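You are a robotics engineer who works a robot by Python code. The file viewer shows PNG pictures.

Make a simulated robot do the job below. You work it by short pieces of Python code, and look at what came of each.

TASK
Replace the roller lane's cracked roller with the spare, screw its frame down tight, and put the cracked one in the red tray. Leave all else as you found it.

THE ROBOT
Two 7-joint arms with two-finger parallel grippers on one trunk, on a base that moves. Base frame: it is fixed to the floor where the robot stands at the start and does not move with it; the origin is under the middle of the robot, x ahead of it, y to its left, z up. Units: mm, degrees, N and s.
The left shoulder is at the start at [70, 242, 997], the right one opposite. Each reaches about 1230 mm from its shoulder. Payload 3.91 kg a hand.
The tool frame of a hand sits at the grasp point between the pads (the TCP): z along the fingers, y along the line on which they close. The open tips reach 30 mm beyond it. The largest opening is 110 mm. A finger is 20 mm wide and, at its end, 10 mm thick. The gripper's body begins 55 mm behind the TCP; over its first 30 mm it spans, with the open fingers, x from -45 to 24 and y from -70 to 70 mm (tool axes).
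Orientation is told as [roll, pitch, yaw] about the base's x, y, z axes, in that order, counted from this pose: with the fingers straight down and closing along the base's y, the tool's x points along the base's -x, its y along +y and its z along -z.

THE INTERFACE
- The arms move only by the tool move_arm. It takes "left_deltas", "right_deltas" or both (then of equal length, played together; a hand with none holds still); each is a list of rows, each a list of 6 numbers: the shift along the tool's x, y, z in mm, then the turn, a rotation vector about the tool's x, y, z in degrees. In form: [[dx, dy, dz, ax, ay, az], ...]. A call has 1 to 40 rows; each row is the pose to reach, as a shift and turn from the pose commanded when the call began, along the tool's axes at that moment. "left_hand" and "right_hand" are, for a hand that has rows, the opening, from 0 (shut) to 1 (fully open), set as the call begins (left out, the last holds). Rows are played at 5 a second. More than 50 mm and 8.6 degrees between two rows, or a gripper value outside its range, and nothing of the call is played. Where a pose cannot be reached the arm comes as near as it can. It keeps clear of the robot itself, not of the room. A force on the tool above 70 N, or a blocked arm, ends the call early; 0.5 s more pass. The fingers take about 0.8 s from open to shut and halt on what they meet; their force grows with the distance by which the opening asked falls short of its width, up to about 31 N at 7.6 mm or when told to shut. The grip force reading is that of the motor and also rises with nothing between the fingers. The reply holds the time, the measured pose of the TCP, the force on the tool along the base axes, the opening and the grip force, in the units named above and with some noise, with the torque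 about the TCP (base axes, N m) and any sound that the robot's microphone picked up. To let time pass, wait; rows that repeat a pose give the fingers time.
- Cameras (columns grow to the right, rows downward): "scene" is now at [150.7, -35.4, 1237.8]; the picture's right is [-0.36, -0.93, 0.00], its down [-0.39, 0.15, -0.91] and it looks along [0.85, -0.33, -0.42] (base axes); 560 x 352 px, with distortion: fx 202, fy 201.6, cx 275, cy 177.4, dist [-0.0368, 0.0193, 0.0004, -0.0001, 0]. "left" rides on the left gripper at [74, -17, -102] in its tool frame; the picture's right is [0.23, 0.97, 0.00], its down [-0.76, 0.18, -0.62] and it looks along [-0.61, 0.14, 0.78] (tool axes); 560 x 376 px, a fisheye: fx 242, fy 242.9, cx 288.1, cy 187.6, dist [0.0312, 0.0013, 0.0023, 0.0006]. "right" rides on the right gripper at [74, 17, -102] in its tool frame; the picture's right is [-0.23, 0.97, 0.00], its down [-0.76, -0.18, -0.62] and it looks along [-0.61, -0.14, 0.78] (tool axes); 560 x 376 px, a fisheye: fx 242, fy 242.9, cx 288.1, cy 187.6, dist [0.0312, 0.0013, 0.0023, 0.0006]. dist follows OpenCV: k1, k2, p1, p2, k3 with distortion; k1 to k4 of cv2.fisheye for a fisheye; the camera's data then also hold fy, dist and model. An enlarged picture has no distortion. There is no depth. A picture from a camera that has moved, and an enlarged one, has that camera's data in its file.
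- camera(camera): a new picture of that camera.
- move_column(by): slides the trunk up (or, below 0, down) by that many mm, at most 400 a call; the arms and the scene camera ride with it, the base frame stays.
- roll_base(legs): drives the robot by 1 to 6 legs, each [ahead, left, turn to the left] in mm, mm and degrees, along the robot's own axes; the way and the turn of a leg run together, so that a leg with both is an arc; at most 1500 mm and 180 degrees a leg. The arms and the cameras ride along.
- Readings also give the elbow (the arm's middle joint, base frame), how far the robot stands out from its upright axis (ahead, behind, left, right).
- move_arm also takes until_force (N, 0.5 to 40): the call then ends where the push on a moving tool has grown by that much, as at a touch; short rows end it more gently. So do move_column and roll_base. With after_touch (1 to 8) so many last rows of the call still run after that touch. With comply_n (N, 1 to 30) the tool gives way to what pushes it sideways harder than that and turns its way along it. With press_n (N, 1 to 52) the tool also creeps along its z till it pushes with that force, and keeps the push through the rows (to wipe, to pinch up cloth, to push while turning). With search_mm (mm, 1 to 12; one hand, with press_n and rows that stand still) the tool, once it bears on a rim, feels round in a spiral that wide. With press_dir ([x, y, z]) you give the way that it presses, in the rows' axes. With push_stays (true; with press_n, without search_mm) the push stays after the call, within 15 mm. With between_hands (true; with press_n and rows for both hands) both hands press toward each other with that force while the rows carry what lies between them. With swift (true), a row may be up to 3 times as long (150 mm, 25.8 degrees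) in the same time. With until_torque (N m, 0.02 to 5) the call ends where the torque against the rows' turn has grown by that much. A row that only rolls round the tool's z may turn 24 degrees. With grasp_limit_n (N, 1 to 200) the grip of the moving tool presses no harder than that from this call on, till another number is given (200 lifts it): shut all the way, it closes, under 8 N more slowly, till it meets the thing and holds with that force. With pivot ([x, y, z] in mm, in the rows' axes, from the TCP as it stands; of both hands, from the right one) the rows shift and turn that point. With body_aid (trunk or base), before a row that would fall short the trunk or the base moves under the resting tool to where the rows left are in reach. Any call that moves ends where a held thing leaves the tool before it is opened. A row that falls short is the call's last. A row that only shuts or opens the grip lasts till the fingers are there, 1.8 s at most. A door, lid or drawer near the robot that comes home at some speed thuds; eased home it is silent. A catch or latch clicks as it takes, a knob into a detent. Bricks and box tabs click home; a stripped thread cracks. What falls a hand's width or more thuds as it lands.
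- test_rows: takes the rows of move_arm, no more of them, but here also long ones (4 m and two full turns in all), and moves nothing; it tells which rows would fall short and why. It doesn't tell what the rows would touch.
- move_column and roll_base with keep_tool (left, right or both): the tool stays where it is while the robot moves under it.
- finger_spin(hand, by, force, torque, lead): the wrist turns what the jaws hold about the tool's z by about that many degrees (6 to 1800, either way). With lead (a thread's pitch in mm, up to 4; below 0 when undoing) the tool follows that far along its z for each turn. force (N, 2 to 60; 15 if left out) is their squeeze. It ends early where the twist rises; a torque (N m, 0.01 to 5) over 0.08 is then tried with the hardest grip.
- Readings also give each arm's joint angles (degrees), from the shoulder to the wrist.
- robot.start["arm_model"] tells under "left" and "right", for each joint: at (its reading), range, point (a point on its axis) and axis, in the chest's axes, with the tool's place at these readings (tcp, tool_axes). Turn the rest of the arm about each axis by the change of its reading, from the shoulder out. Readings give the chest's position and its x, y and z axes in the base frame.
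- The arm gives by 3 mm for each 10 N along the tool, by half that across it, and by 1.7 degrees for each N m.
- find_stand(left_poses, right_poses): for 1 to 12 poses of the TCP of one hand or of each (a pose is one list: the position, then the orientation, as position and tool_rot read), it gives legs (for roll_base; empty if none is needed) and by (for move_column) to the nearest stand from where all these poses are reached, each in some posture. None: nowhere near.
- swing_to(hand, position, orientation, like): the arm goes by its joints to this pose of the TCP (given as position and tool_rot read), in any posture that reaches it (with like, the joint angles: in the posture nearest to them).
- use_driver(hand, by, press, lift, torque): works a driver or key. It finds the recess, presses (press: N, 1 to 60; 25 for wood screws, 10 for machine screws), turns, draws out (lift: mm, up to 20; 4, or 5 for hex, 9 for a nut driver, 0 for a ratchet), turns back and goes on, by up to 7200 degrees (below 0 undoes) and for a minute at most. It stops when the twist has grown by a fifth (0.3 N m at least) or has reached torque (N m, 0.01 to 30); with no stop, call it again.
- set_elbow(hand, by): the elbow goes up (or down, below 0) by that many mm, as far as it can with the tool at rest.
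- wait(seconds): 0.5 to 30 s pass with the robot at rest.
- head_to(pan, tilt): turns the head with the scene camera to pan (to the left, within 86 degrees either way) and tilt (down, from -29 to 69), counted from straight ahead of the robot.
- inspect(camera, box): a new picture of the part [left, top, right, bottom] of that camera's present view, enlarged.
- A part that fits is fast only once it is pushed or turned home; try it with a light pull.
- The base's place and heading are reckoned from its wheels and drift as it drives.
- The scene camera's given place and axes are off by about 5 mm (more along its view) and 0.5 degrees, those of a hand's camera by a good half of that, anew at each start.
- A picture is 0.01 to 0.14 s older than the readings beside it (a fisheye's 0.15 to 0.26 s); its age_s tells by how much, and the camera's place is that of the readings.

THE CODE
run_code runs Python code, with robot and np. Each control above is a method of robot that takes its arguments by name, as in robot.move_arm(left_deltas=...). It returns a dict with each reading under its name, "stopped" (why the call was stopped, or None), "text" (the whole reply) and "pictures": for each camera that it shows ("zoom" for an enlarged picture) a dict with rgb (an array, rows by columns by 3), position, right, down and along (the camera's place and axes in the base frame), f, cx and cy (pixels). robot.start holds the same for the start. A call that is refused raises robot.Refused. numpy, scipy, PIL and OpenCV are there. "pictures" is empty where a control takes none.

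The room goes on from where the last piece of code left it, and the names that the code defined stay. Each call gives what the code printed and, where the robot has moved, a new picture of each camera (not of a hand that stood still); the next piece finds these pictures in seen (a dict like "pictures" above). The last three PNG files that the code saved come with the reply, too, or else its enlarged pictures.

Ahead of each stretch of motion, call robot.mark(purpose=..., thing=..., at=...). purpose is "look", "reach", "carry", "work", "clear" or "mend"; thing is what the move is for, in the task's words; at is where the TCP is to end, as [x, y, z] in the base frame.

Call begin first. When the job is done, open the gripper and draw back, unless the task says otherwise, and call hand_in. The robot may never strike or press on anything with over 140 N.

Request:
begin()

```text
The code runs in /workdir/runs/start0.
time: 0.0
left_position: [718.3, 197.6, 1108.5]
left_tool_rot: [0.2, 0.1, 0.0]
left_ft_force: [1.2, -1.4, 0.2]
left_moment: [0.04, 0.0, -0.01]
left_opening: 110.0
left_grasp_force: 0.0
left_joint angles: [99.8, 43.0, -68.5, 102.8, 104.0, -115.3, 64.3]
left_elbow: [480.4, 585.5, 1080.8]
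right_position: [665.5, -324.3, 1020.6]
right_tool_rot: [0.0, 0.0, -0.1]
right_ft_force: [0.0, -0.1, -0.3]
right_moment: [0.02, 0.0, -0.02]
right_opening: 109.8
right_grasp_force: 0.0
right_joint angles: [86.6, 57.9, -59.9, 114.0, -80.4, 115.3, -122.3]
right_elbow: [386.5, -685.2, 997.4]
trunk travel left (down, up): [-442.0, 498.0]
robot x, y, heading: [0.3, -1.9, -0.0]
stands out: [780.0, 270.0, 679.0, 780.0]
chest position: [9.4, -1.6, 996.4]
chest axes: [[1.0, 0.0, -0.0093], [0.0, 1.0, 0.0009], [0.0093, -0.0009, 1.0]]
head pan, tilt: [-21.0, 24.3]
at 0 s; pictures: scene, right, left
```

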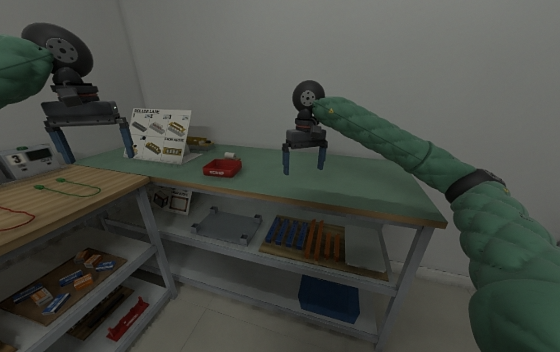

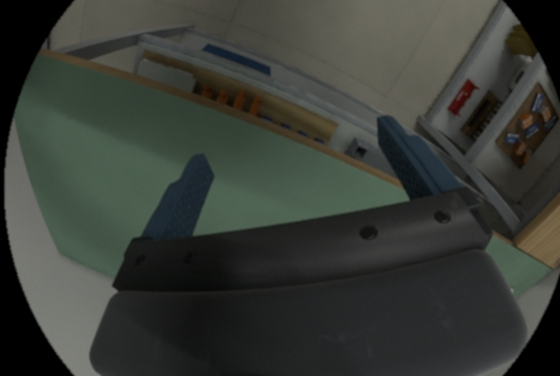

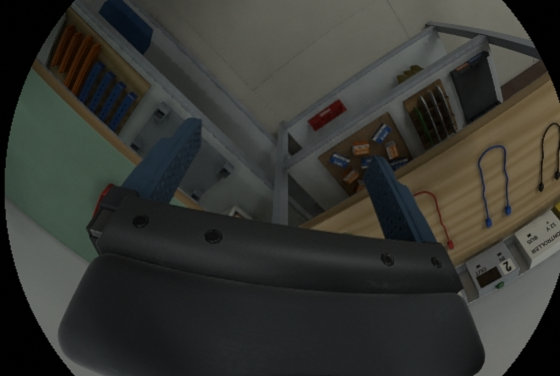

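```python
import numpy as np, cv2
from PIL import Image
print(robot.start.keys())
print({k:(v if k!='rgb' else v.shape) for k,v in robot.start['pictures']['scene'].items()})
print(robot.start['arm_model'])
r=robot.inspect(camera='scene',box=[115,95,265,190])
print({k:(v if k!='rgb' else v.shape) for k,v in r['pictures']['zoom'].items()})
r=robot.inspect(camera='scene',box=[120,100,210,170])
```

```text
dict_keys(['stopped', 'text', 'time', 'left_position', 'left_tool_rot', 'left_ft_force', 'left_moment', 'left_opening', 'left_grasp_force', 'left_joint angles', 'left_elbow', 'right_position', 'right_tool_rot', 'right_ft_force', 'right_moment', 'right_opening', 'right_grasp_force', 'right_joint angles', 'right_elbow', 'trunk travel left (down, up)', 'robot x, y, heading', 'stands out', 'chest position', 'chest axes', 'head pan, tilt', 'pictures', 'arm_model'])
{'position': array([ 150.7,  -35.4, 1237.8]), 'right': array([-0.3585, -0.9335,  0.0025]), 'down': array([-0.3931,  0.1485, -0.9074]), 'along': array([ 0.8468, -0.3263, -0.4202]), 'f': 202.0, 'cx': 275.0, 'cy': 177.4, 'fy': 201.6, 'dist': array([-0.0368,  0.0193,  0.0004, -0.0001,  0.    ]), 'model': 'radial', 'age_s': 0.037, 'rgb': (352, 560, 3)}
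{'left': {'at': [99.84, 42.95, -68.5, 102.77, 104.0, -115.29, 64.34], 'range': [[-66.0, 170.0], [-23.0, 147.0], [-147.0, 147.0], [2.0, 144.0], [-164.0, 164.0], [-115.0, 115.0], [-172.0, 172.0]], 'point': [[60.7, 156.8, 1.2], [60.7, 243.4, 1.1], [177.5, 354.0, 22.4], [470.8, 586.7, 89.7], [562.8, 475.7, 167.7], [693.4, 199.3, 315.2], [694.4, 199.2, 260.2]], 'axis': [[0.0, -1.0, 0.0009], [-0.1801, 0.0009, 0.9836], [-0.7199, -0.6815, -0.1312], [0.4132, -0.269, -0.87], [-0.3847, 0.8144, -0.4345], [-0.9008, -0.4339, -0.0156], [-0.0176, 0.0005, 0.9998]], 'slides': [False, False, False, False, False, False, False], 'tcp': [696.8, 199.2, 125.3], 'tool_axes': [[-0.9998, -0.0009, -0.0176], [-0.0009, 1.0, -0.0006], [0.0176, -0.0005, -0.9998]]}, 'right': {'at': [86.63, 57.88, -59.91, 114.02, -80.39, 115.25, -122.26], 'range': [[-66.0, 170.0], [-23.0, 147.0], [-147.0, 147.0], [2.0, 144.0], [-164.0, 164.0], [-115.0, 115.0], [-172.0, 172.0]], 'point': [[60.7, -154.9, 1.5], [60.7, -241.6, 1.5], [146.9, -379.0, -2.6], [376.0, -682.5, 4.9], [481.3, -582.0, 80.5], [642.6, -322.2, 227.9], [643.5, -322.3, 172.9]], 'axis': [[0.0, -1.0, 0.0009], [-0.0495, -0.0009, -0.9988], [0.531, -0.847, -0.0256], [-0.3813, -0.2658, 0.8854], [0.4751, 0.7653, 0.4343], [-0.8456, 0.5336, -0.0154], [0.0176, -0.001, -0.9998]], 'slides': [False, False, False, False, False, False, False], 'tcp': [645.9, -322.4, 37.9], 'tool_axes': [[-0.9998, -0.0002, -0.0176], [-0.0002, 1.0, -0.001], [0.0176, -0.001, -0.9998]]}}
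{'position': array([ 150.7,  -35.4, 1237.8]), 'right': array([-0.3585, -0.9335,  0.0025]), 'down': array([-0.3931,  0.1485, -0.9074]), 'along': array([ 0.8468, -0.3263, -0.4202]), 'f': 729.8, 'cx': 592.0, 'cy': 303.8, 'age_s': 0.037, 'rgb': (350, 560, 3)}
at 0 s; pictures: 002_zoom.png, 003_zoom.png
```

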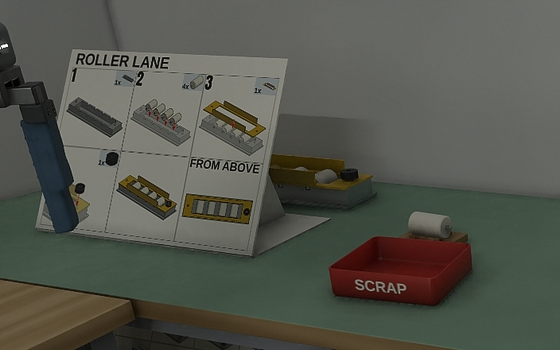

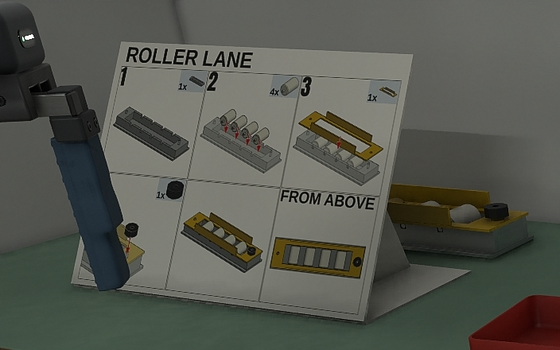

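```python
def zoom(cam,box,name=None,scale=1):
    r=robot.inspect(camera=cam,box=box)
    z=r['pictures']['zoom']
    if name:
        im=Image.fromarray(z['rgb'])
        if scale!=1: im=im.resize((int(im.width*scale),int(im.height*scale)),Image.LANCZOS)
        im.save(name)
    return z
z1=zoom('scene',[132,108,196,138],'a.png',2)
z2=zoom('scene',[126,134,190,165],'b.png',2)
z3=zoom('scene',[182,125,252,180],'c.png',2)
```

```text
at 0 s; pictures: a.png, b.png, c.png
```

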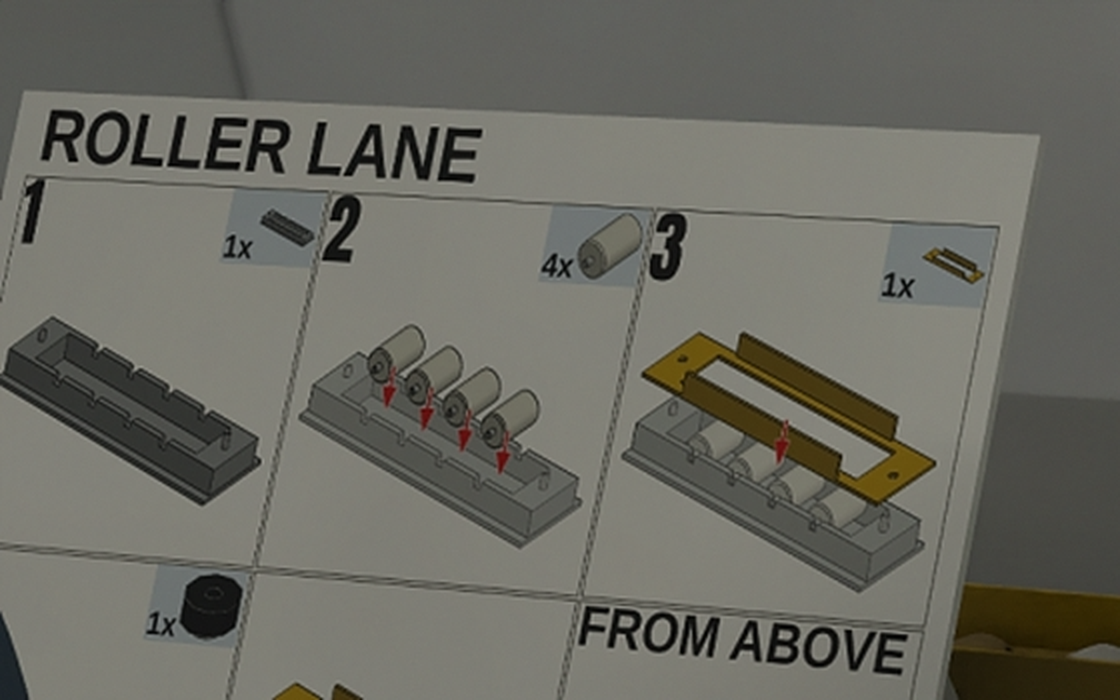

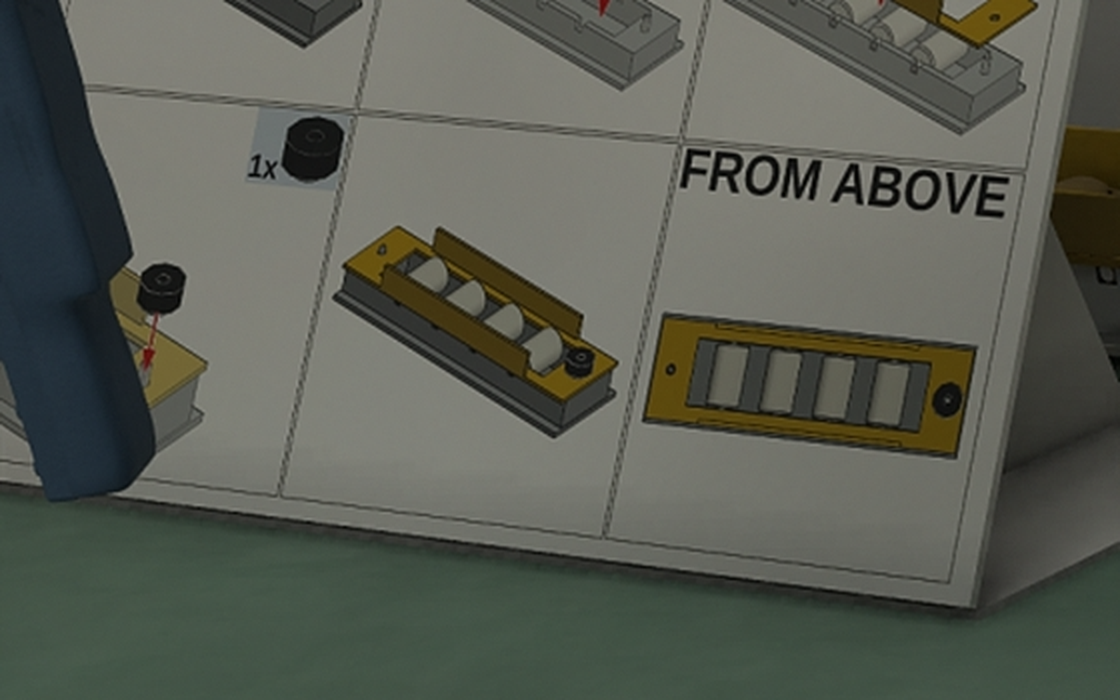

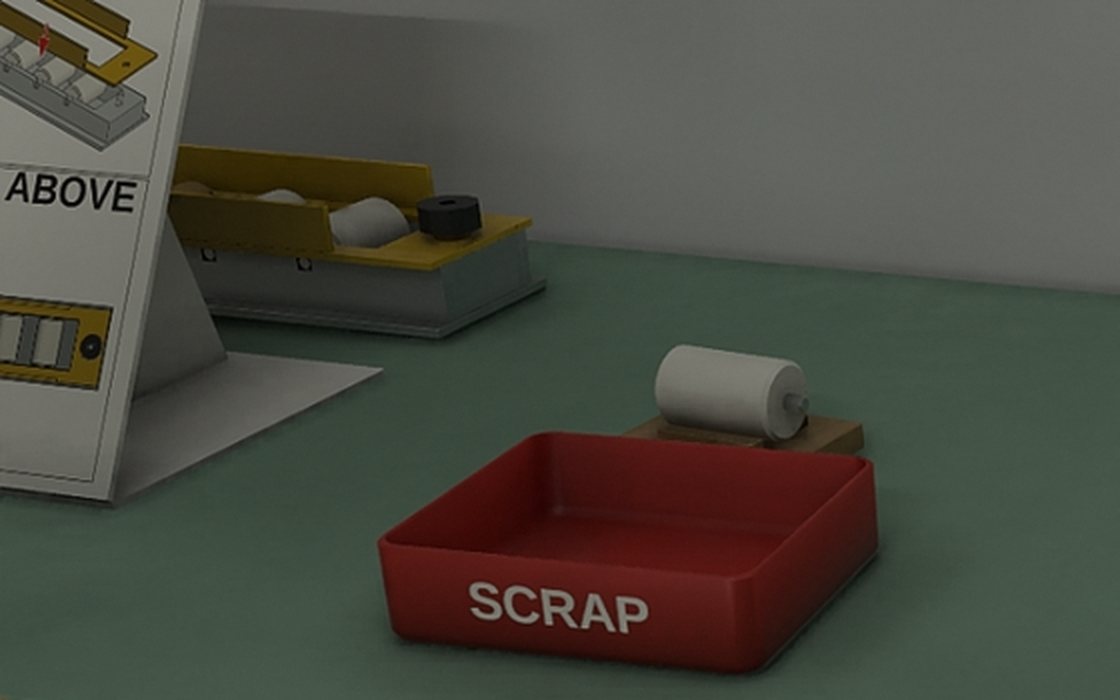

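```python
def ray(p,u,v):
    f=p['f']; fy=p.get('fy',f)
    K=np.array([[f,0,p['cx']],[0,fy,p['cy']],[0,0,1.]])
    pt=np.array([[[u,v]]],float)
    m=p.get('model')
    if m=='radial': x,y=cv2.undistortPoints(pt,K,np.array(p['dist'],float))[0,0]
    elif m is not None: x,y=cv2.fisheye.undistortPoints(pt,K,np.array(p['dist'],float))[0,0]
    else: x,y=(u-p['cx'])/f,(v-p['cy'])/fy
    d=x*np.array(p['right'])+y*np.array(p['down'])+np.array(p['along'])
    return np.array(p['position'],float),d/np.linalg.norm(d)
def proj(p,P):
    P=np.atleast_2d(np.array(P,float))-np.array(p['position'])
    c=np.stack([P@np.array(p['right']),P@np.array(p['down']),P@np.array(p['along'])],1)
    f=p['f']; fy=p.get('fy',f)
    K=np.array([[f,0,p['cx']],[0,fy,p['cy']],[0,0,1.]])
    m=p.get('model')
    if m=='radial': return cv2.projectPoints(c,np.zeros(3),np.zeros(3),K,np.array(p['dist'],float))[0][:,0]
    if m is not None: return cv2.fisheye.projectPoints(c[:,None],np.zeros(3),np.zeros(3),K,np.array(p['dist'],float))[0][:,0]
    return np.stack([c[:,0]/c[:,2]*f+p['cx'],c[:,1]/c[:,2]*fy+p['cy']],1)
def onz(p,u,v,z):
    o,d=ray(p,u,v); return o+d*(z-o[2])/d[2]
def tri(*obs):
    A=np.zeros((3,3));b=np.zeros(3);rs=[]
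    for p,u,v in obs:
        o,d=ray(p,u,v);M=np.eye(3)-np.outer(d,d);A+=M;b+=M@o;rs.append((o,M))
    X=np.linalg.solve(A,b)
    return X.round(1),[round(float(np.linalg.norm(M@(X-o))),1) for o,M in rs]
def save(p,name,s=2,gain=1.0):
    im=Image.fromarray(np.clip(p['rgb'].astype(float)*gain,0,255).astype(np.uint8)); im.resize((im.width*s,im.height*s),Image.LANCZOS).save(name)
P0=robot.start['pictures']
for k in P0: save(P0[k],k+'.png',2,1.4); print(k,P0[k]['position'],P0[k].get('model'))
```

```text
scene [ 150.7  -35.4 1237.8] radial
right [ 590.8 -307.7 1122.6] fisheye
left [ 643.1  181.1 1210. ] fisheye
at 0 s; pictures: scene.png, right.png, left.png
```

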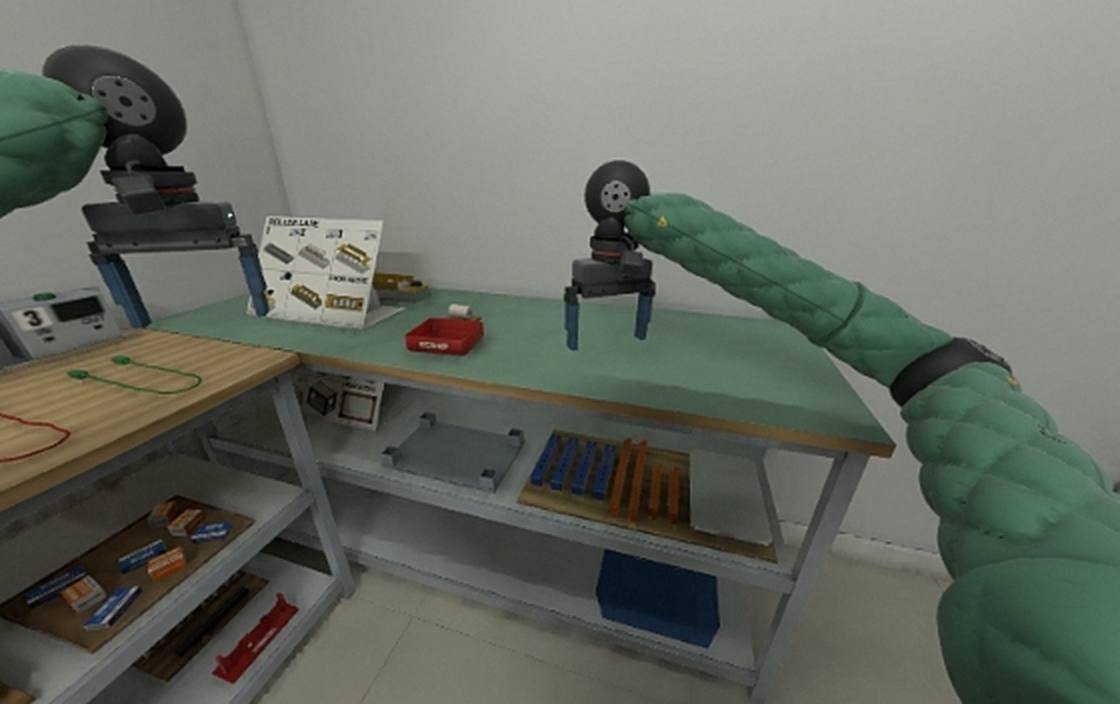

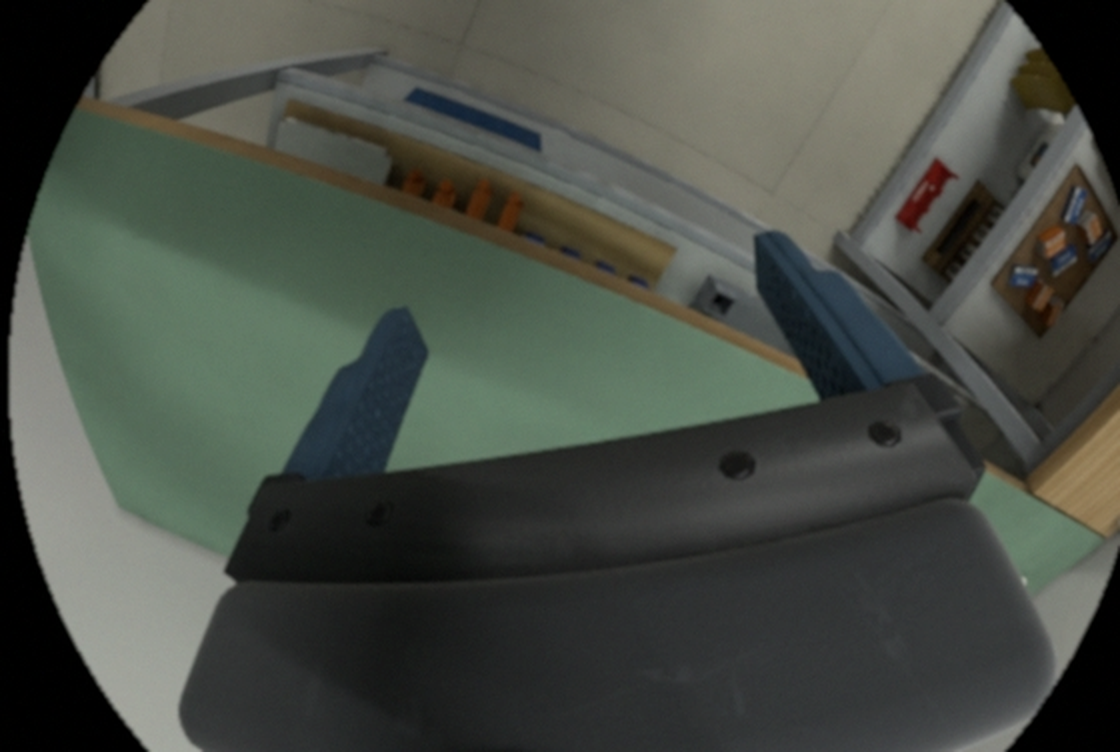

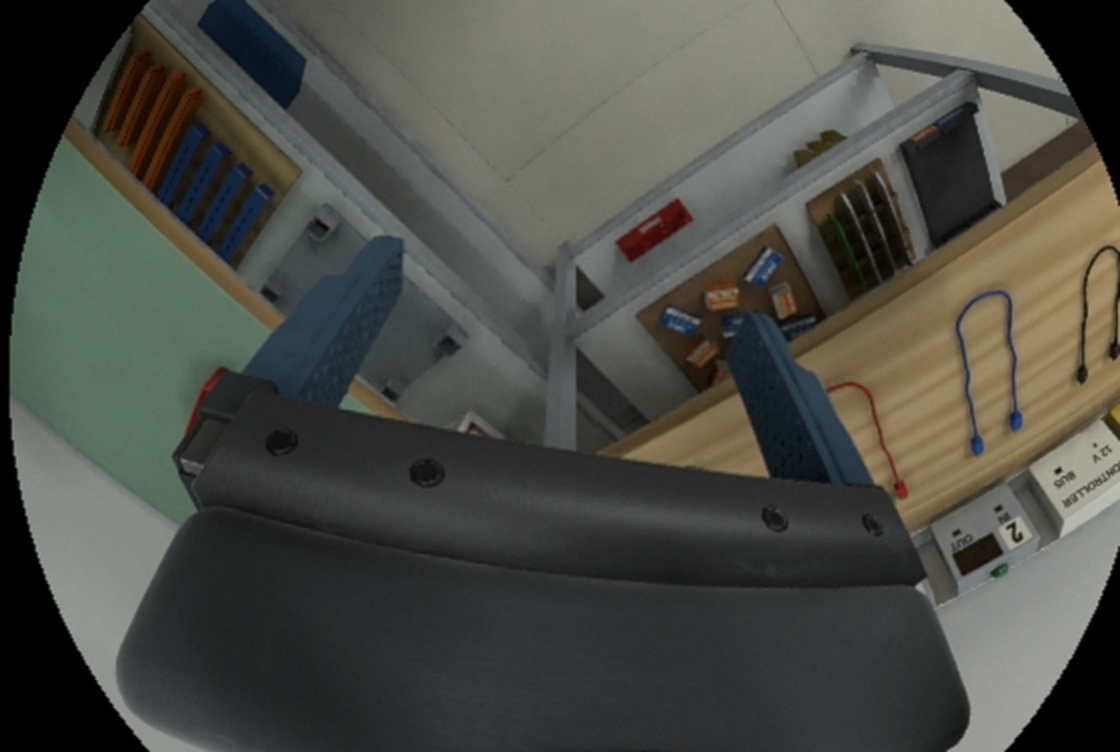

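```python
S,Rr,L=P0['scene'],P0['right'],P0['left']
print('wood corner',tri((S,297/2,354/2),(Rr,1031/2,490/2)))
print('floor x',tri((S,412/2,616/2),(Rr,774/2,193/2),(L,508/2,180/2)))
print('leg foot',tri((S,347/2,597/2),(Rr,838/2,237/2),(L,563/2,245/2)))
print('green far right',tri((S,826/2,329/2),(Rr,120/2,508/2)))
for z in (800,850,900):
    print(z)
    for n,(u,v) in dict(fr=(895,445),fl=(300,353),bl=(250,294),br=(780,320),b2=(440,288),wood=(0,490),wback=(148,329)).items(): print('  ',n,onz(S,u/2,v/2,z).round())
    for n,(u,v) in dict(f1=(80,108),f2=(500,247),f3=(805,378),br=(120,508)).items(): print('  R',n,onz(Rr,u/2,v/2,z).round())
```

```text
wood corner (array([1139. ,  208.1,  851.6]), [0.2, 0.2])
floor x (array([1007. ,   86.2,   15.4]), [8.0, 2.6, 5.8])
leg foot (array([1152.3,  268. ,    9.4]), [4.6, 4.3, 3.0])
green far right (array([ 1021. , -1404.8,   734.4]), [2.2, 2.2])
800
   fr [ 463. -809.  800.]
   fl [1276.  234.  800.]
   bl [1972.  513.  800.]
   br [ 1021. -1166.   800.]
   b2 [1789. -191.  800.]
   wood [875. 562. 800.]
   wback [1640.  699.  800.]
  R f1 [ 467. -707.  800.]
  R f2 [ 713. -392.  800.]
  R f3 [ 891. -162.  800.]
  R br [  946. -1214.   800.]
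850
   fr [ 428. -721.  850.]
   fl [1147.  204.  850.]
   bl [1764.  451.  850.]
   br [  922. -1036.   850.]
   b2 [1602. -173.  850.]
   wood [793. 494. 850.]
   wback [1470.  615.  850.]
  R f1 [ 486. -645.  850.]
  R f2 [ 694. -379.  850.]
  R f3 [ 845. -184.  850.]
  R br [  891. -1074.   850.]
900
   fr [ 392. -633.  900.]
   fl [1019.  173.  900.]
   bl [1556.  388.  900.]
   br [ 822. -907.  900.]
   b2 [1415. -155.  900.]
   wood [710. 425. 900.]
   wback [1300.  531.  900.]
  R f1 [ 505. -583.  900.]
  R f2 [ 675. -366.  900.]
  R f3 [ 798. -207.  900.]
  R br [ 836. -933.  900.]
at 0 s; pictures: none, as the robot has not moved
```

```python
th=np.radians(-38); U=np.array([np.cos(th),np.sin(th),0]); V=np.array([-np.sin(th),np.cos(th),0]); C=np.array([1143,206,0.])
def B(P): P=np.array(P,float); return np.array([(P-C)@U,(P-C)@V,P[2]]).round(1)
def W(b): return C+b[0]*U+b[1]*V+np.array([0,0,b[2]])
for n,(u,v) in dict(lane_fr=(440,337),lane_br=(546,290),lane_f=(210,314),sign_fr=(113,503),sign_br=(383,371),tray_fl=(395,640),tray_fr=(757,675),tray_br=(880,552)).items():
    P=onz(z3,u/2,v/2,850); print(n,P.round(),B(P))
P=onz(z3,730/2,390/2,880); print('spare',P.round(),B(P))
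P=onz(S,247/2,314/2,850); print('sign fl',B(P))
for n,(u,v) in dict(fr=(895,445),fl=(300,353),bl=(250,294),br=(780,320),b2=(440,288),wood=(0,490),wback=(148,329)).items(): print('  ',n,B(onz(S,u/2,v/2,850)))
print(B([0,0,0]))
print(B(onz(L,857/2,47/2,0)))
import inspect as _i
print([m for m in dir(robot) if not m.startswith('_')])
```

```text
lane_fr [1453.  -76.  850.] [417.6 -31.4 850. ]
lane_br [1519. -135.  850.] [505.9 -36.9 850. ]
lane_f [1535.   32.  850.] [416.1 104.2 850. ]
sign_fr [1261.   69.  850.] [177.3 -35.  850. ]
sign_br [1406.  -46.  850.] [362.4 -36.9 850. ]
tray_fl [1073.  -33.  850.] [  91.8 -231.6  850. ]
tray_fr [ 995. -153.  850.] [ 104. -374.  850.]
tray_br [1094. -220.  850.] [ 223.6 -365.6  850. ]
spare [1228. -185.  880.] [ 308.  -255.9  880. ]
sign fl [177.3 384.8 850. ]
   fr [    7.1 -1170.9   850. ]
   fl [4.9e+00 7.0e-01 8.5e+02]
   bl [339.  575.2 850. ]
   br [  590.5 -1115.4   850. ]
   b2 [595.  -16.3 850. ]
   wood [-453.2   10.9  850. ]
   wback [  5.7 523.3 850. ]
[-773.9 -866.     0. ]
[-964.1   54.5    0. ]
['Refused', 'start']
at 0 s; pictures: none, as the robot has not moved
```

```python
za=zoom('scene',[115,100,265,194]); zb=zoom('scene',[120,160,184,200]); zc=zoom('scene',[400,195,464,235])
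robot.mark(purpose='reach',thing='roller lane',at=[665,-324,1370])
r=robot.move_column(by=350); print(r['text'])
zd=zoom('scene',[110,160,260,254])
save(za,'a.png',2,1.5); save(zd,'b.png',2,1.5)
```

```text
time: 5.1
left_position: [718.6, 197.9, 1456.9]
left_tool_rot: [0.2, 0.1, 0.1]
left_ft_force: [0.1, -0.4, 0.6]
left_moment: [0.01, 0.0, 0.0]
left_opening: 110.0
left_grasp_force: 0.1
left_joint angles: [99.8, 43.1, -68.4, 103.2, 104.2, -115.4, 64.6]
left_elbow: [479.1, 587.0, 1432.5]
right_position: [665.9, -324.6, 1369.9]
right_tool_rot: [0.1, 0.0, -0.1]
right_ft_force: [-0.4, -0.1, -0.3]
right_moment: [0.01, 0.01, -0.04]
right_opening: 109.8
right_grasp_force: 0.0
right_joint angles: [86.6, 58.1, -59.9, 114.4, -80.1, 115.2, -122.1]
right_elbow: [381.5, -685.4, 1344.1]
trunk travel left (down, up): [-792.0, 148.0]
robot x, y, heading: [0.3, -1.9, -0.0]
stands out: [781.0, 270.0, 679.0, 781.0]
chest position: [12.4, -1.1, 1345.7]
chest axes: [[1.0, 0.0, -0.0097], [0.0, 1.0, 0.0011], [0.0097, -0.0011, 1.0]]
head pan, tilt: [-21.0, 24.3]
at 5 s; pictures: scene, right, left, a.png, b.png
```

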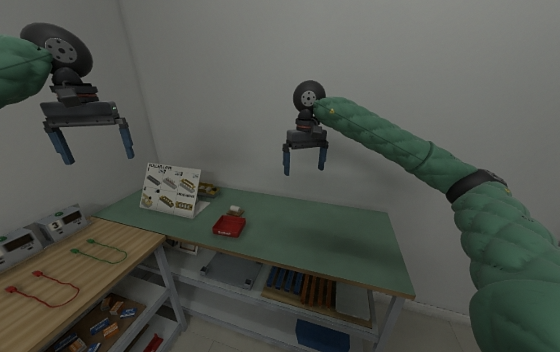

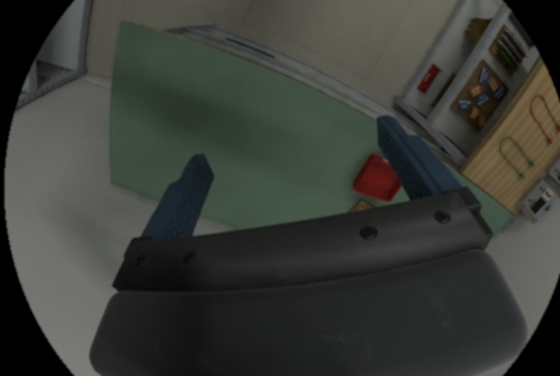

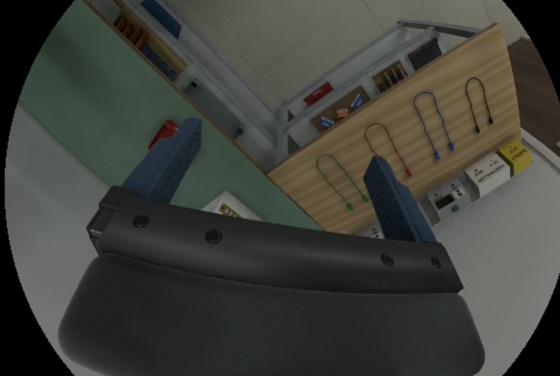

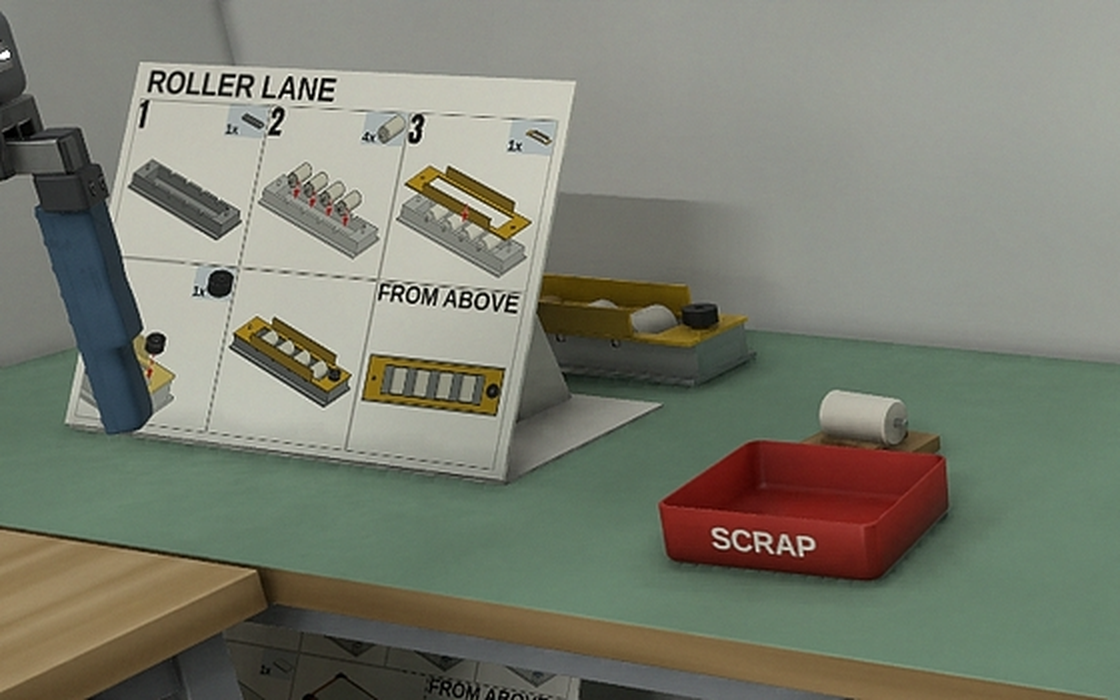

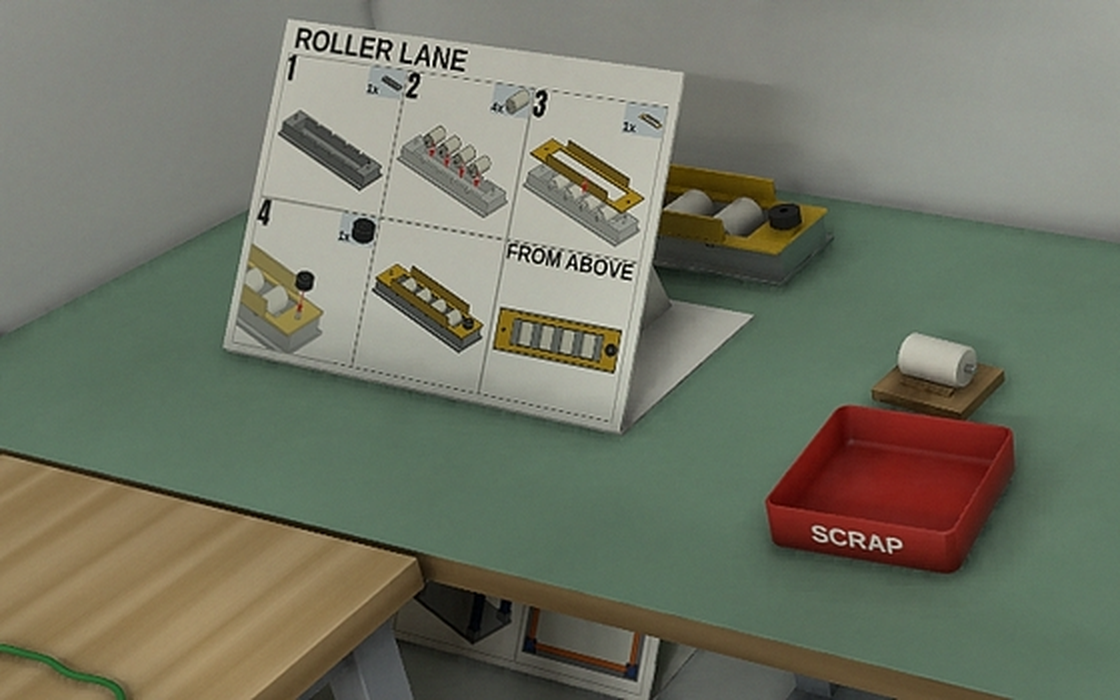

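```python
P1=dict(seen)
h=lambda x:(x+.5)/2-.5
pts=dict(sign_tl=((139,62),(288,18)),sign_tr=((576,81),(684,72)),sign_br=((506,479),(622,432)),sign_bl=((66,424),(224,350)),foot=((663,405),(754,315)),
 wood=((254,570),(416,558)),frame_fr=((688,346),(778,252)),frame_br=((747,316),(827,208)),lane_fr=((694,386),(783,286)),nut=((699,306),(784,209)),rail_br=((686,285),(773,179)),rail_fr=((630,310),(722,221)),
 holder=((940,434),(1004,370)),spare_tip=((906,424),(973,368)))
for n,(a,b) in pts.items():
    X,e=tri((za,h(a[0]),h(a[1])),(zd,h(b[0]),h(b[1]))); print(n,X,B(X),e)
for k in P1: save(P1[k],k+'.png',2,1.4)
```

```text
sign_tl [1643.3  310.6 1111.2] [ 329.8  390.4 1111.2] [0.2, 0.2]
sign_tr [1381.7  -21.  1111.2] [ 327.9  -31.9 1111.2] [0.1, 0.1]
sign_br [1260.2   69.3  852.5] [176.5 -35.6 852.5] [0.7, 0.7]
sign_bl [1515.   400.   852.5] [173.7 381.9 852.5] [0.3, 0.3]
foot [1418.   -46.8  846.6] [372.3 -29.9 846.6] [0.2, 0.2]
wood [1160.7  213.8  846.3] [  9.1  17.  846.3] [0.4, 0.4]
frame_fr [1468.6  -76.3  881.3] [430.4 -22.  881.3] [1.1, 1.1]
frame_br [1534.7 -132.2  886.1] [516.9 -25.4 886.1] [0.3, 0.3]
lane_fr [1461.4  -76.2  847.4] [424.6 -26.4 847.4] [1.1, 1.1]
nut [1510.3  -90.3  905. ] [471.9  -7.4 905. ] [0.2, 0.2]
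rail_br [1569.4  -85.   910.9] [515.2  33.2 910.9] [0.9, 0.9]
rail_fr [1495.7  -32.2  910.2] [424.6  29.4 910.2] [0.7, 0.7]
holder [1226.2 -241.4  859.8] [ 341.  -301.3  859.8] [0.5, 0.5]
spare_tip [1217.7 -214.   873.9] [ 317.4 -285.   873.9] [1.0, 1.0]
at 5 s; pictures: scene.png, right.png, left.png
```

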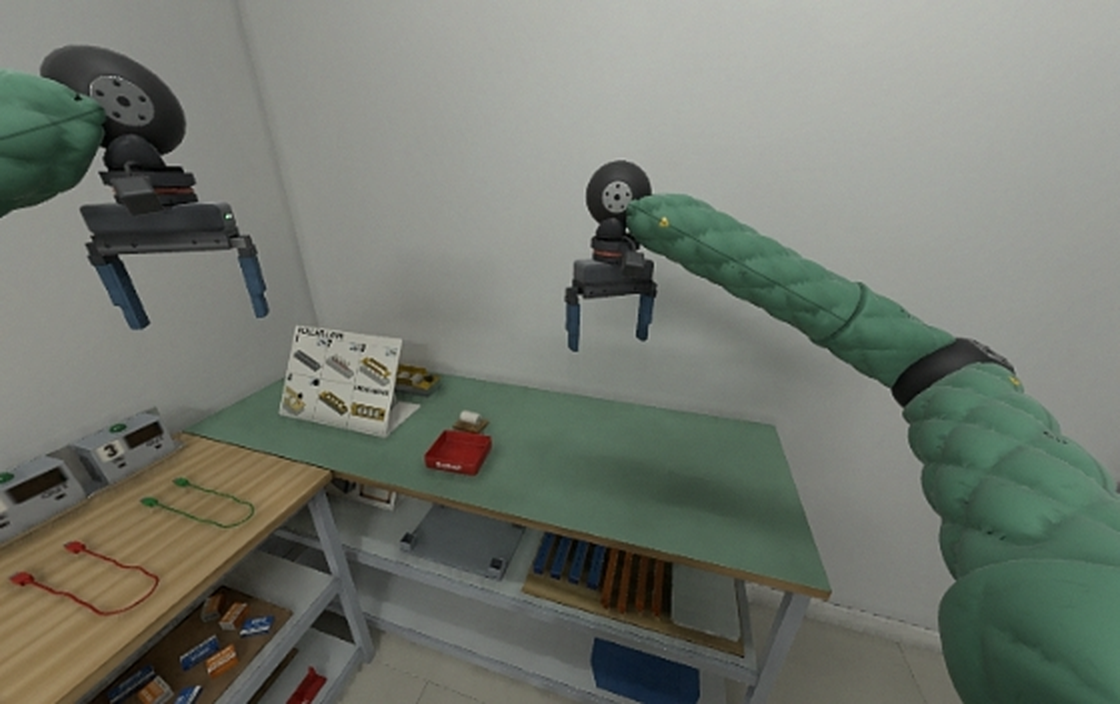

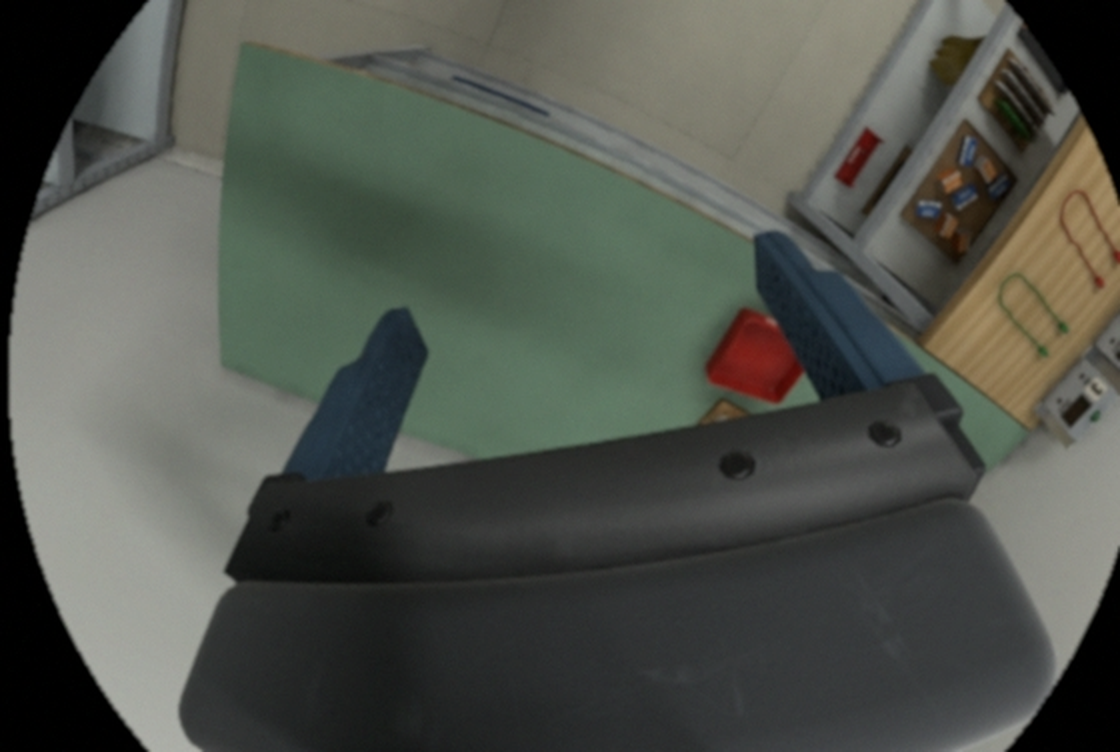

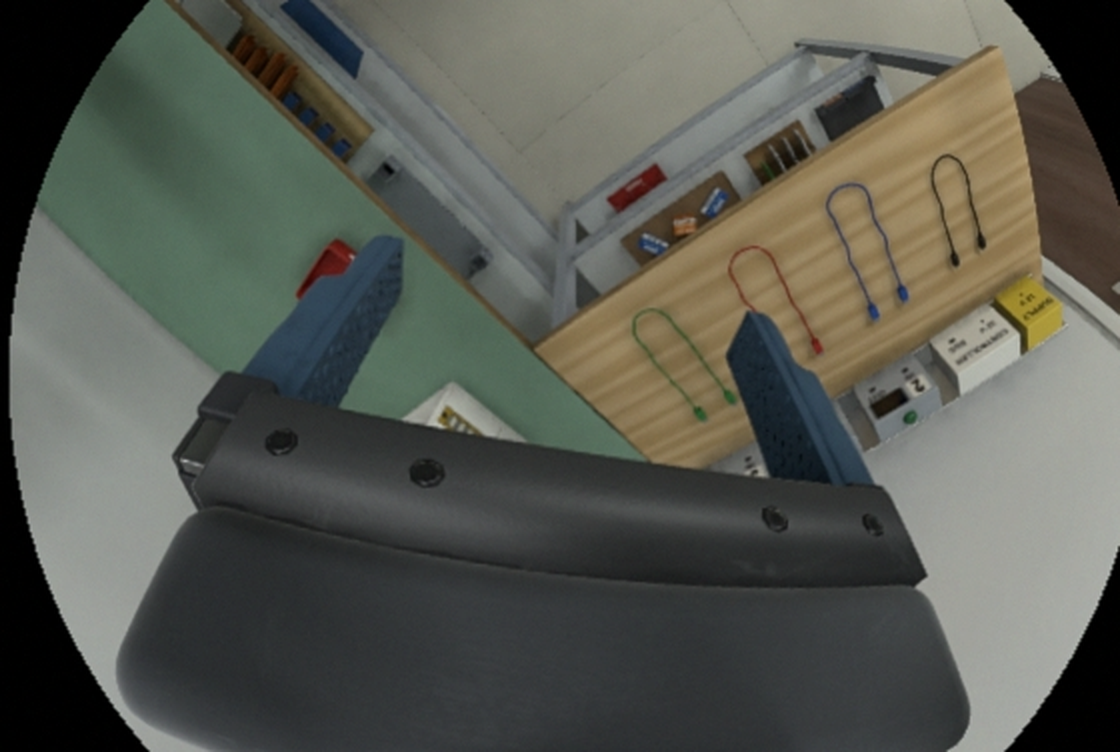

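```python
S1=P1['scene']
for n,(u,v) in dict(fr=(831,590),br=(775,426),b2=(440,373),b3=(600,398),fl=(184,431),l2=(278,379),wood=(331,471),wood2=(55,700)).items(): print('  ',n,B(onz(S1,h(u),h(v),847)))
print('wall foot',B(onz(P1['right'],h(200),h(156),0)),B(onz(S1,h(900),h(640),0)))
print('wood end',B(onz(P1['left'],h(997),h(47),847)))
zh=zoom('scene',[230,75,390,180]); save(zh,'a.png',2,1.5)
zl=zoom('scene',[0,15,220,170]); save(zl,'b.png',2,1.5)
```

```text
fr [   18.4 -1175.3   847. ]
   br [  597.5 -1176.1   847. ]
   b2 [606.8  37.4 847. ]
   b3 [ 605.1 -607.6  847. ]
   fl [ 18.3 596.5 847. ]
   l2 [372.3 616.5 847. ]
   wood [  8.8  15.1 847. ]
   wood2 [-520.9   21.1  847. ]
wall foot [  606.2 -1859.9     0. ] [  614.1 -1788.2    -0. ]
wood end [-982.6   14.8  847. ]
at 5 s; pictures: a.png, b.png
```

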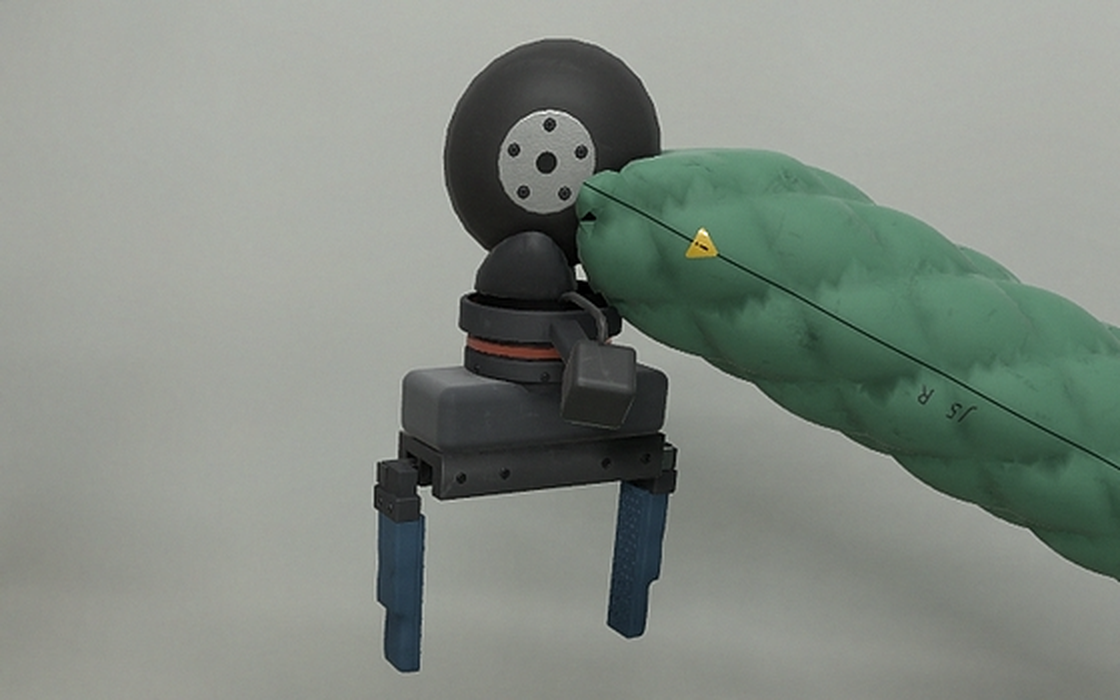

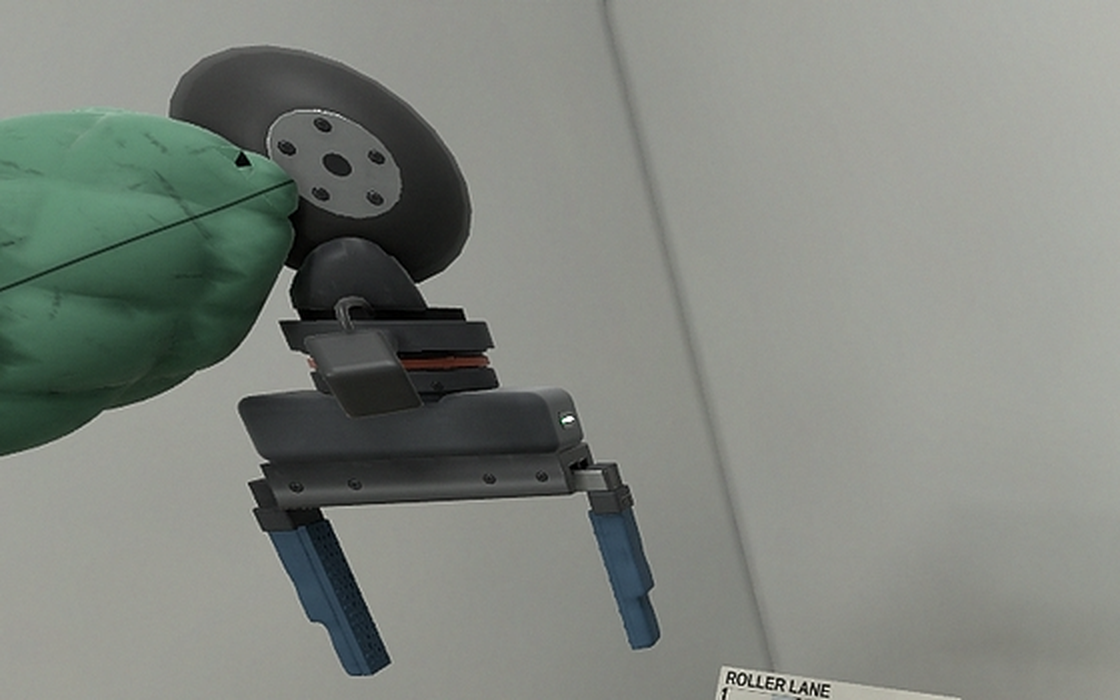

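```python
from scipy.spatial.transform import Rotation as Rot
from scipy.optimize import least_squares
AM=robot.start['arm_model']
R0=np.diag([-1.,1,-1])
def Rtool(rpy): return Rot.from_euler('xyz',rpy,degrees=True).as_matrix()@R0
def fk(hand,q):
    m=AM[hand]; pts=np.array(m['point'],float); ax=np.array(m['axis'],float)
    R=np.eye(3);t=np.zeros(3);out=[]
    for i in range(7):
        out.append(R@pts[i]+t)
        Ri=Rot.from_rotvec(ax[i]/np.linalg.norm(ax[i])*np.radians(q[i]-m['at'][i])).as_matrix()
        t=t+R@(pts[i]-Ri@pts[i]); R=R@Ri
    return np.array(out),R@np.array(m['tcp'])+t,R@np.array(m['tool_axes']).T
p=np.array(AM['right']['point']); L1=np.linalg.norm(p[3]-p[1]);L2=np.linalg.norm(p[5]-p[3]); print(L1,L2)
def segd(a,b,c,d):
    s=np.linspace(0,1,40)[:,None]; return np.linalg.norm((a+(b-a)*s)[:,None]-(c+(d-c)*s)[None],axis=2).min()
for (bu,bv,hd) in [(-370,-400,55),(-370,-370,45),(-370,-370,65),(-350,-450,60),(-400,-400,55)]:
    a=np.radians(hd); f=np.array([np.cos(a),np.sin(a),0]); l=np.array([-np.sin(a),np.cos(a),0])
    sh=np.array([bu,bv,1347])+73*f-242*l
    print((bu,bv,hd),sh.round())
    for tcp in [(470,-7,915),(470,110,905),(470,195,900),(310,-255,900),(160,-300,900)]:
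        w=np.array(tcp)+[0,0,190.]; d=np.linalg.norm(w-sh); n=(w-sh)/d
        if d>L1+L2: print('  far',tcp,d); continue
        x=(L1**2-L2**2+d*d)/2/d; rr=np.sqrt(L1**2-x*x)
        rt=np.cross(n,[0,0,1]); rt/=np.linalg.norm(rt); up=np.cross(rt,n)
        s=''
        for sw in (-30,0,30,60):
            e=sh+n*x+rr*(np.cos(np.radians(sw))*rt+np.sin(np.radians(sw))*up)
            s+=f' | {e.round()} {segd(e,w,np.array([329,-32,1111.]),np.array([329,390,1111.])):.0f}'
        print('  ',tcp,round(d),s)
print(robot.find_stand(right_poses=[list(W(b))+[0,0,y] for b,y in [((470,-7,915),52),((470,110,905),52),((470,195,900),-38),((310,-255,900),52),((160,-300,900),0)]]))
```

```text
542.0502375241615 500.6202652709936
(-370, -400, 55) [-130. -479. 1347.]
   (470, -7, 915) 801  | [ 329. -485. 1059.] 129 | [ 396. -489. 1218.] 136 | [ 408. -423. 1377.] 137 | [ 362. -304. 1493.] 134
   (470, 110, 905) 878  | [ 329. -370. 1079.] 98 | [ 384. -369. 1214.] 116 | [ 386. -313. 1349.] 129 | [ 335. -219. 1447.] 126
   (470, 195, 900) 938  | [ 311. -280. 1103.] 63 | [ 355. -277. 1212.] 93 | [ 352. -233. 1321.] 116 | [ 305. -161. 1401.] 115
   (310, -255, 900) 557  | [ 203. -737. 1006.] 225 | [ 320. -743. 1201.] 225 | [ 384. -645. 1396.] 225 | [ 377. -467. 1538.] 225
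   (160, -300, 900) 427  | [ 144. -792.  999.] 318 | [ 298. -771. 1188.] 318 | [ 386. -642. 1377.] 318 | [ 384. -440. 1515.] 317
(-370, -370, 45) [-147. -490. 1347.]
   (470, -7, 915) 820  | [ 315. -481. 1065.] 127 | [ 379. -486. 1218.] 134 | [ 390. -423. 1372.] 136 | [ 345. -309. 1484.] 132
   (470, 110, 905) 897  | [ 312. -365. 1087.] 91 | [ 363. -364. 1214.] 109 | [ 365. -313. 1342.] 124 | [ 317. -224. 1435.] 122
   (470, 195, 900) 957  | [ 290. -272. 1113.] 51 | [ 330. -270. 1212.] 81 | [ 328. -230. 1312.] 107 | [ 285. -165. 1385.] 108
   (310, -255, 900) 575  | [ 196. -736. 1008.] 225 | [ 309. -743. 1202.] 225 | [ 369. -647. 1396.] 225 | [ 360. -473. 1538.] 225
   (160, -300, 900) 443  | [ 138. -792.  999.] 318 | [ 287. -774. 1190.] 318 | [ 370. -649. 1382.] 318 | [ 364. -450. 1522.] 318
(-370, -370, 65) [-120. -406. 1347.]
   (470, -7, 915) 752  | [ 325. -482. 1046.] 128 | [ 400. -490. 1217.] 136 | [ 421. -417. 1387.] 138 | [ 382. -284. 1512.] 137
   (470, 110, 905) 823  | [ 339. -372. 1061.] 103 | [ 404. -372. 1213.] 123 | [ 413. -308. 1365.] 135 | [ 363. -196. 1476.] 132
   (470, 195, 900) 880  | [ 335. -287. 1078.] 80 | [ 391. -284. 1211.] 109 | [ 392. -229. 1345.] 129 | [ 340. -136. 1442.] 125
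   (310, -255, 900) 523  | [ 154. -723. 1002.] 225 | [ 278. -743. 1198.] 225 | [ 362. -649. 1394.] 225 | [ 384. -467. 1537.] 225
   (160, -300, 900) 394  | [  60. -782. 1001.] 318 | [ 229. -787. 1183.] 318 | [ 352. -672. 1365.] 318 | [ 397. -467. 1498.] 317
(-350, -450, 60) [-104. -508. 1347.]
   (470, -7, 915) 799  | [ 355. -492. 1058.] 132 | [ 422. -492. 1218.] 138 | [ 431. -425. 1377.] 139 | [ 378. -309. 1494.] 136
   (470, 110, 905) 880  | [ 349. -376. 1080.] 105 | [ 404. -372. 1214.] 122 | [ 403. -317. 1348.] 132 | [ 348. -226. 1446.] 128
   (470, 195, 900) 943  | [ 327. -284. 1105.] 71 | [ 369. -280. 1212.] 100 | [ 365. -238. 1319.] 120 | [ 316. -169. 1397.] 117
   (310, -255, 900) 549  | [ 244. -744. 1005.] 225 | [ 363. -740. 1200.] 225 | [ 421. -636. 1395.] 225 | [ 401. -458. 1538.] 225
   (160, -300, 900) 423  | [ 201. -791.  999.] 318 | [ 353. -751. 1187.] 318 | [ 427. -612. 1376.] 318 | [ 403. -411. 1514.] 315
(-400, -400, 55) [-160. -479. 1347.]
   (470, -7, 915) 823  | [ 303. -477. 1066.] 125 | [ 367. -484. 1218.] 133 | [ 379. -421. 1371.] 134 | [ 336. -307. 1483.] 132
   (470, 110, 905) 898  | [ 301. -361. 1087.] 87 | [ 352. -362. 1214.] 106 | [ 355. -311. 1341.] 121 | [ 309. -221. 1434.] 121
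   (470, 195, 900) 958  | [ 281. -268. 1113.] 46 | [ 320. -267. 1212.] 77 | [ 319. -228. 1312.] 105 | [ 278. -161. 1384.] 107
   (310, -255, 900) 581  | [ 180. -731. 1008.] 225 | [ 291. -743. 1202.] 225 | [ 352. -649. 1396.] 225 | [ 348. -476. 1537.] 225
   (160, -300, 900) 448  | [ 115. -790.  999.] 318 | [ 263. -779. 1191.] 318 | [ 350. -659. 1383.] 318 | [ 352. -461. 1523.] 318
{'stopped': None, 'text': 'legs: [[675.0, 225.0, 0.0], [0.0, 0.0, 15.0]]\nby: 0.0', 'legs': [[675.0, 225.0, 0.0], [0.0, 0.0, 15.0]], 'by': 0.0, 'pictures': {}}
at 5 s; pictures: scene
```

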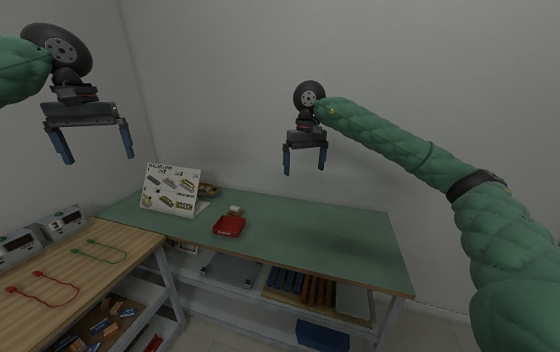

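```python
robot.mark(purpose='look',thing='roller lane',at=[666,-325,1370])
r=robot.head_to(pan=-52,tilt=52); print(r['head pan, tilt'])
s=robot.camera(camera='scene')['pictures']['scene']
im=np.clip(s['rgb']*1.5,0,255).astype(np.uint8); im=cv2.resize(im,None,fx=2,fy=2,interpolation=cv2.INTER_CUBIC)
for rad in (270,350):
    a=np.radians(np.arange(-130,40,5)); pp=proj(s,np.stack([rad*np.cos(a),rad*np.sin(a),0*a+200],1))
    for q in pp: cv2.circle(im,(int(q[0]*2),int(q[1]*2)),2,(255,0,0),-1)
Image.fromarray(im).save('a.png')
```

```text
[-52.0, 52.0]
at 6 s; pictures: scene, a.png
```

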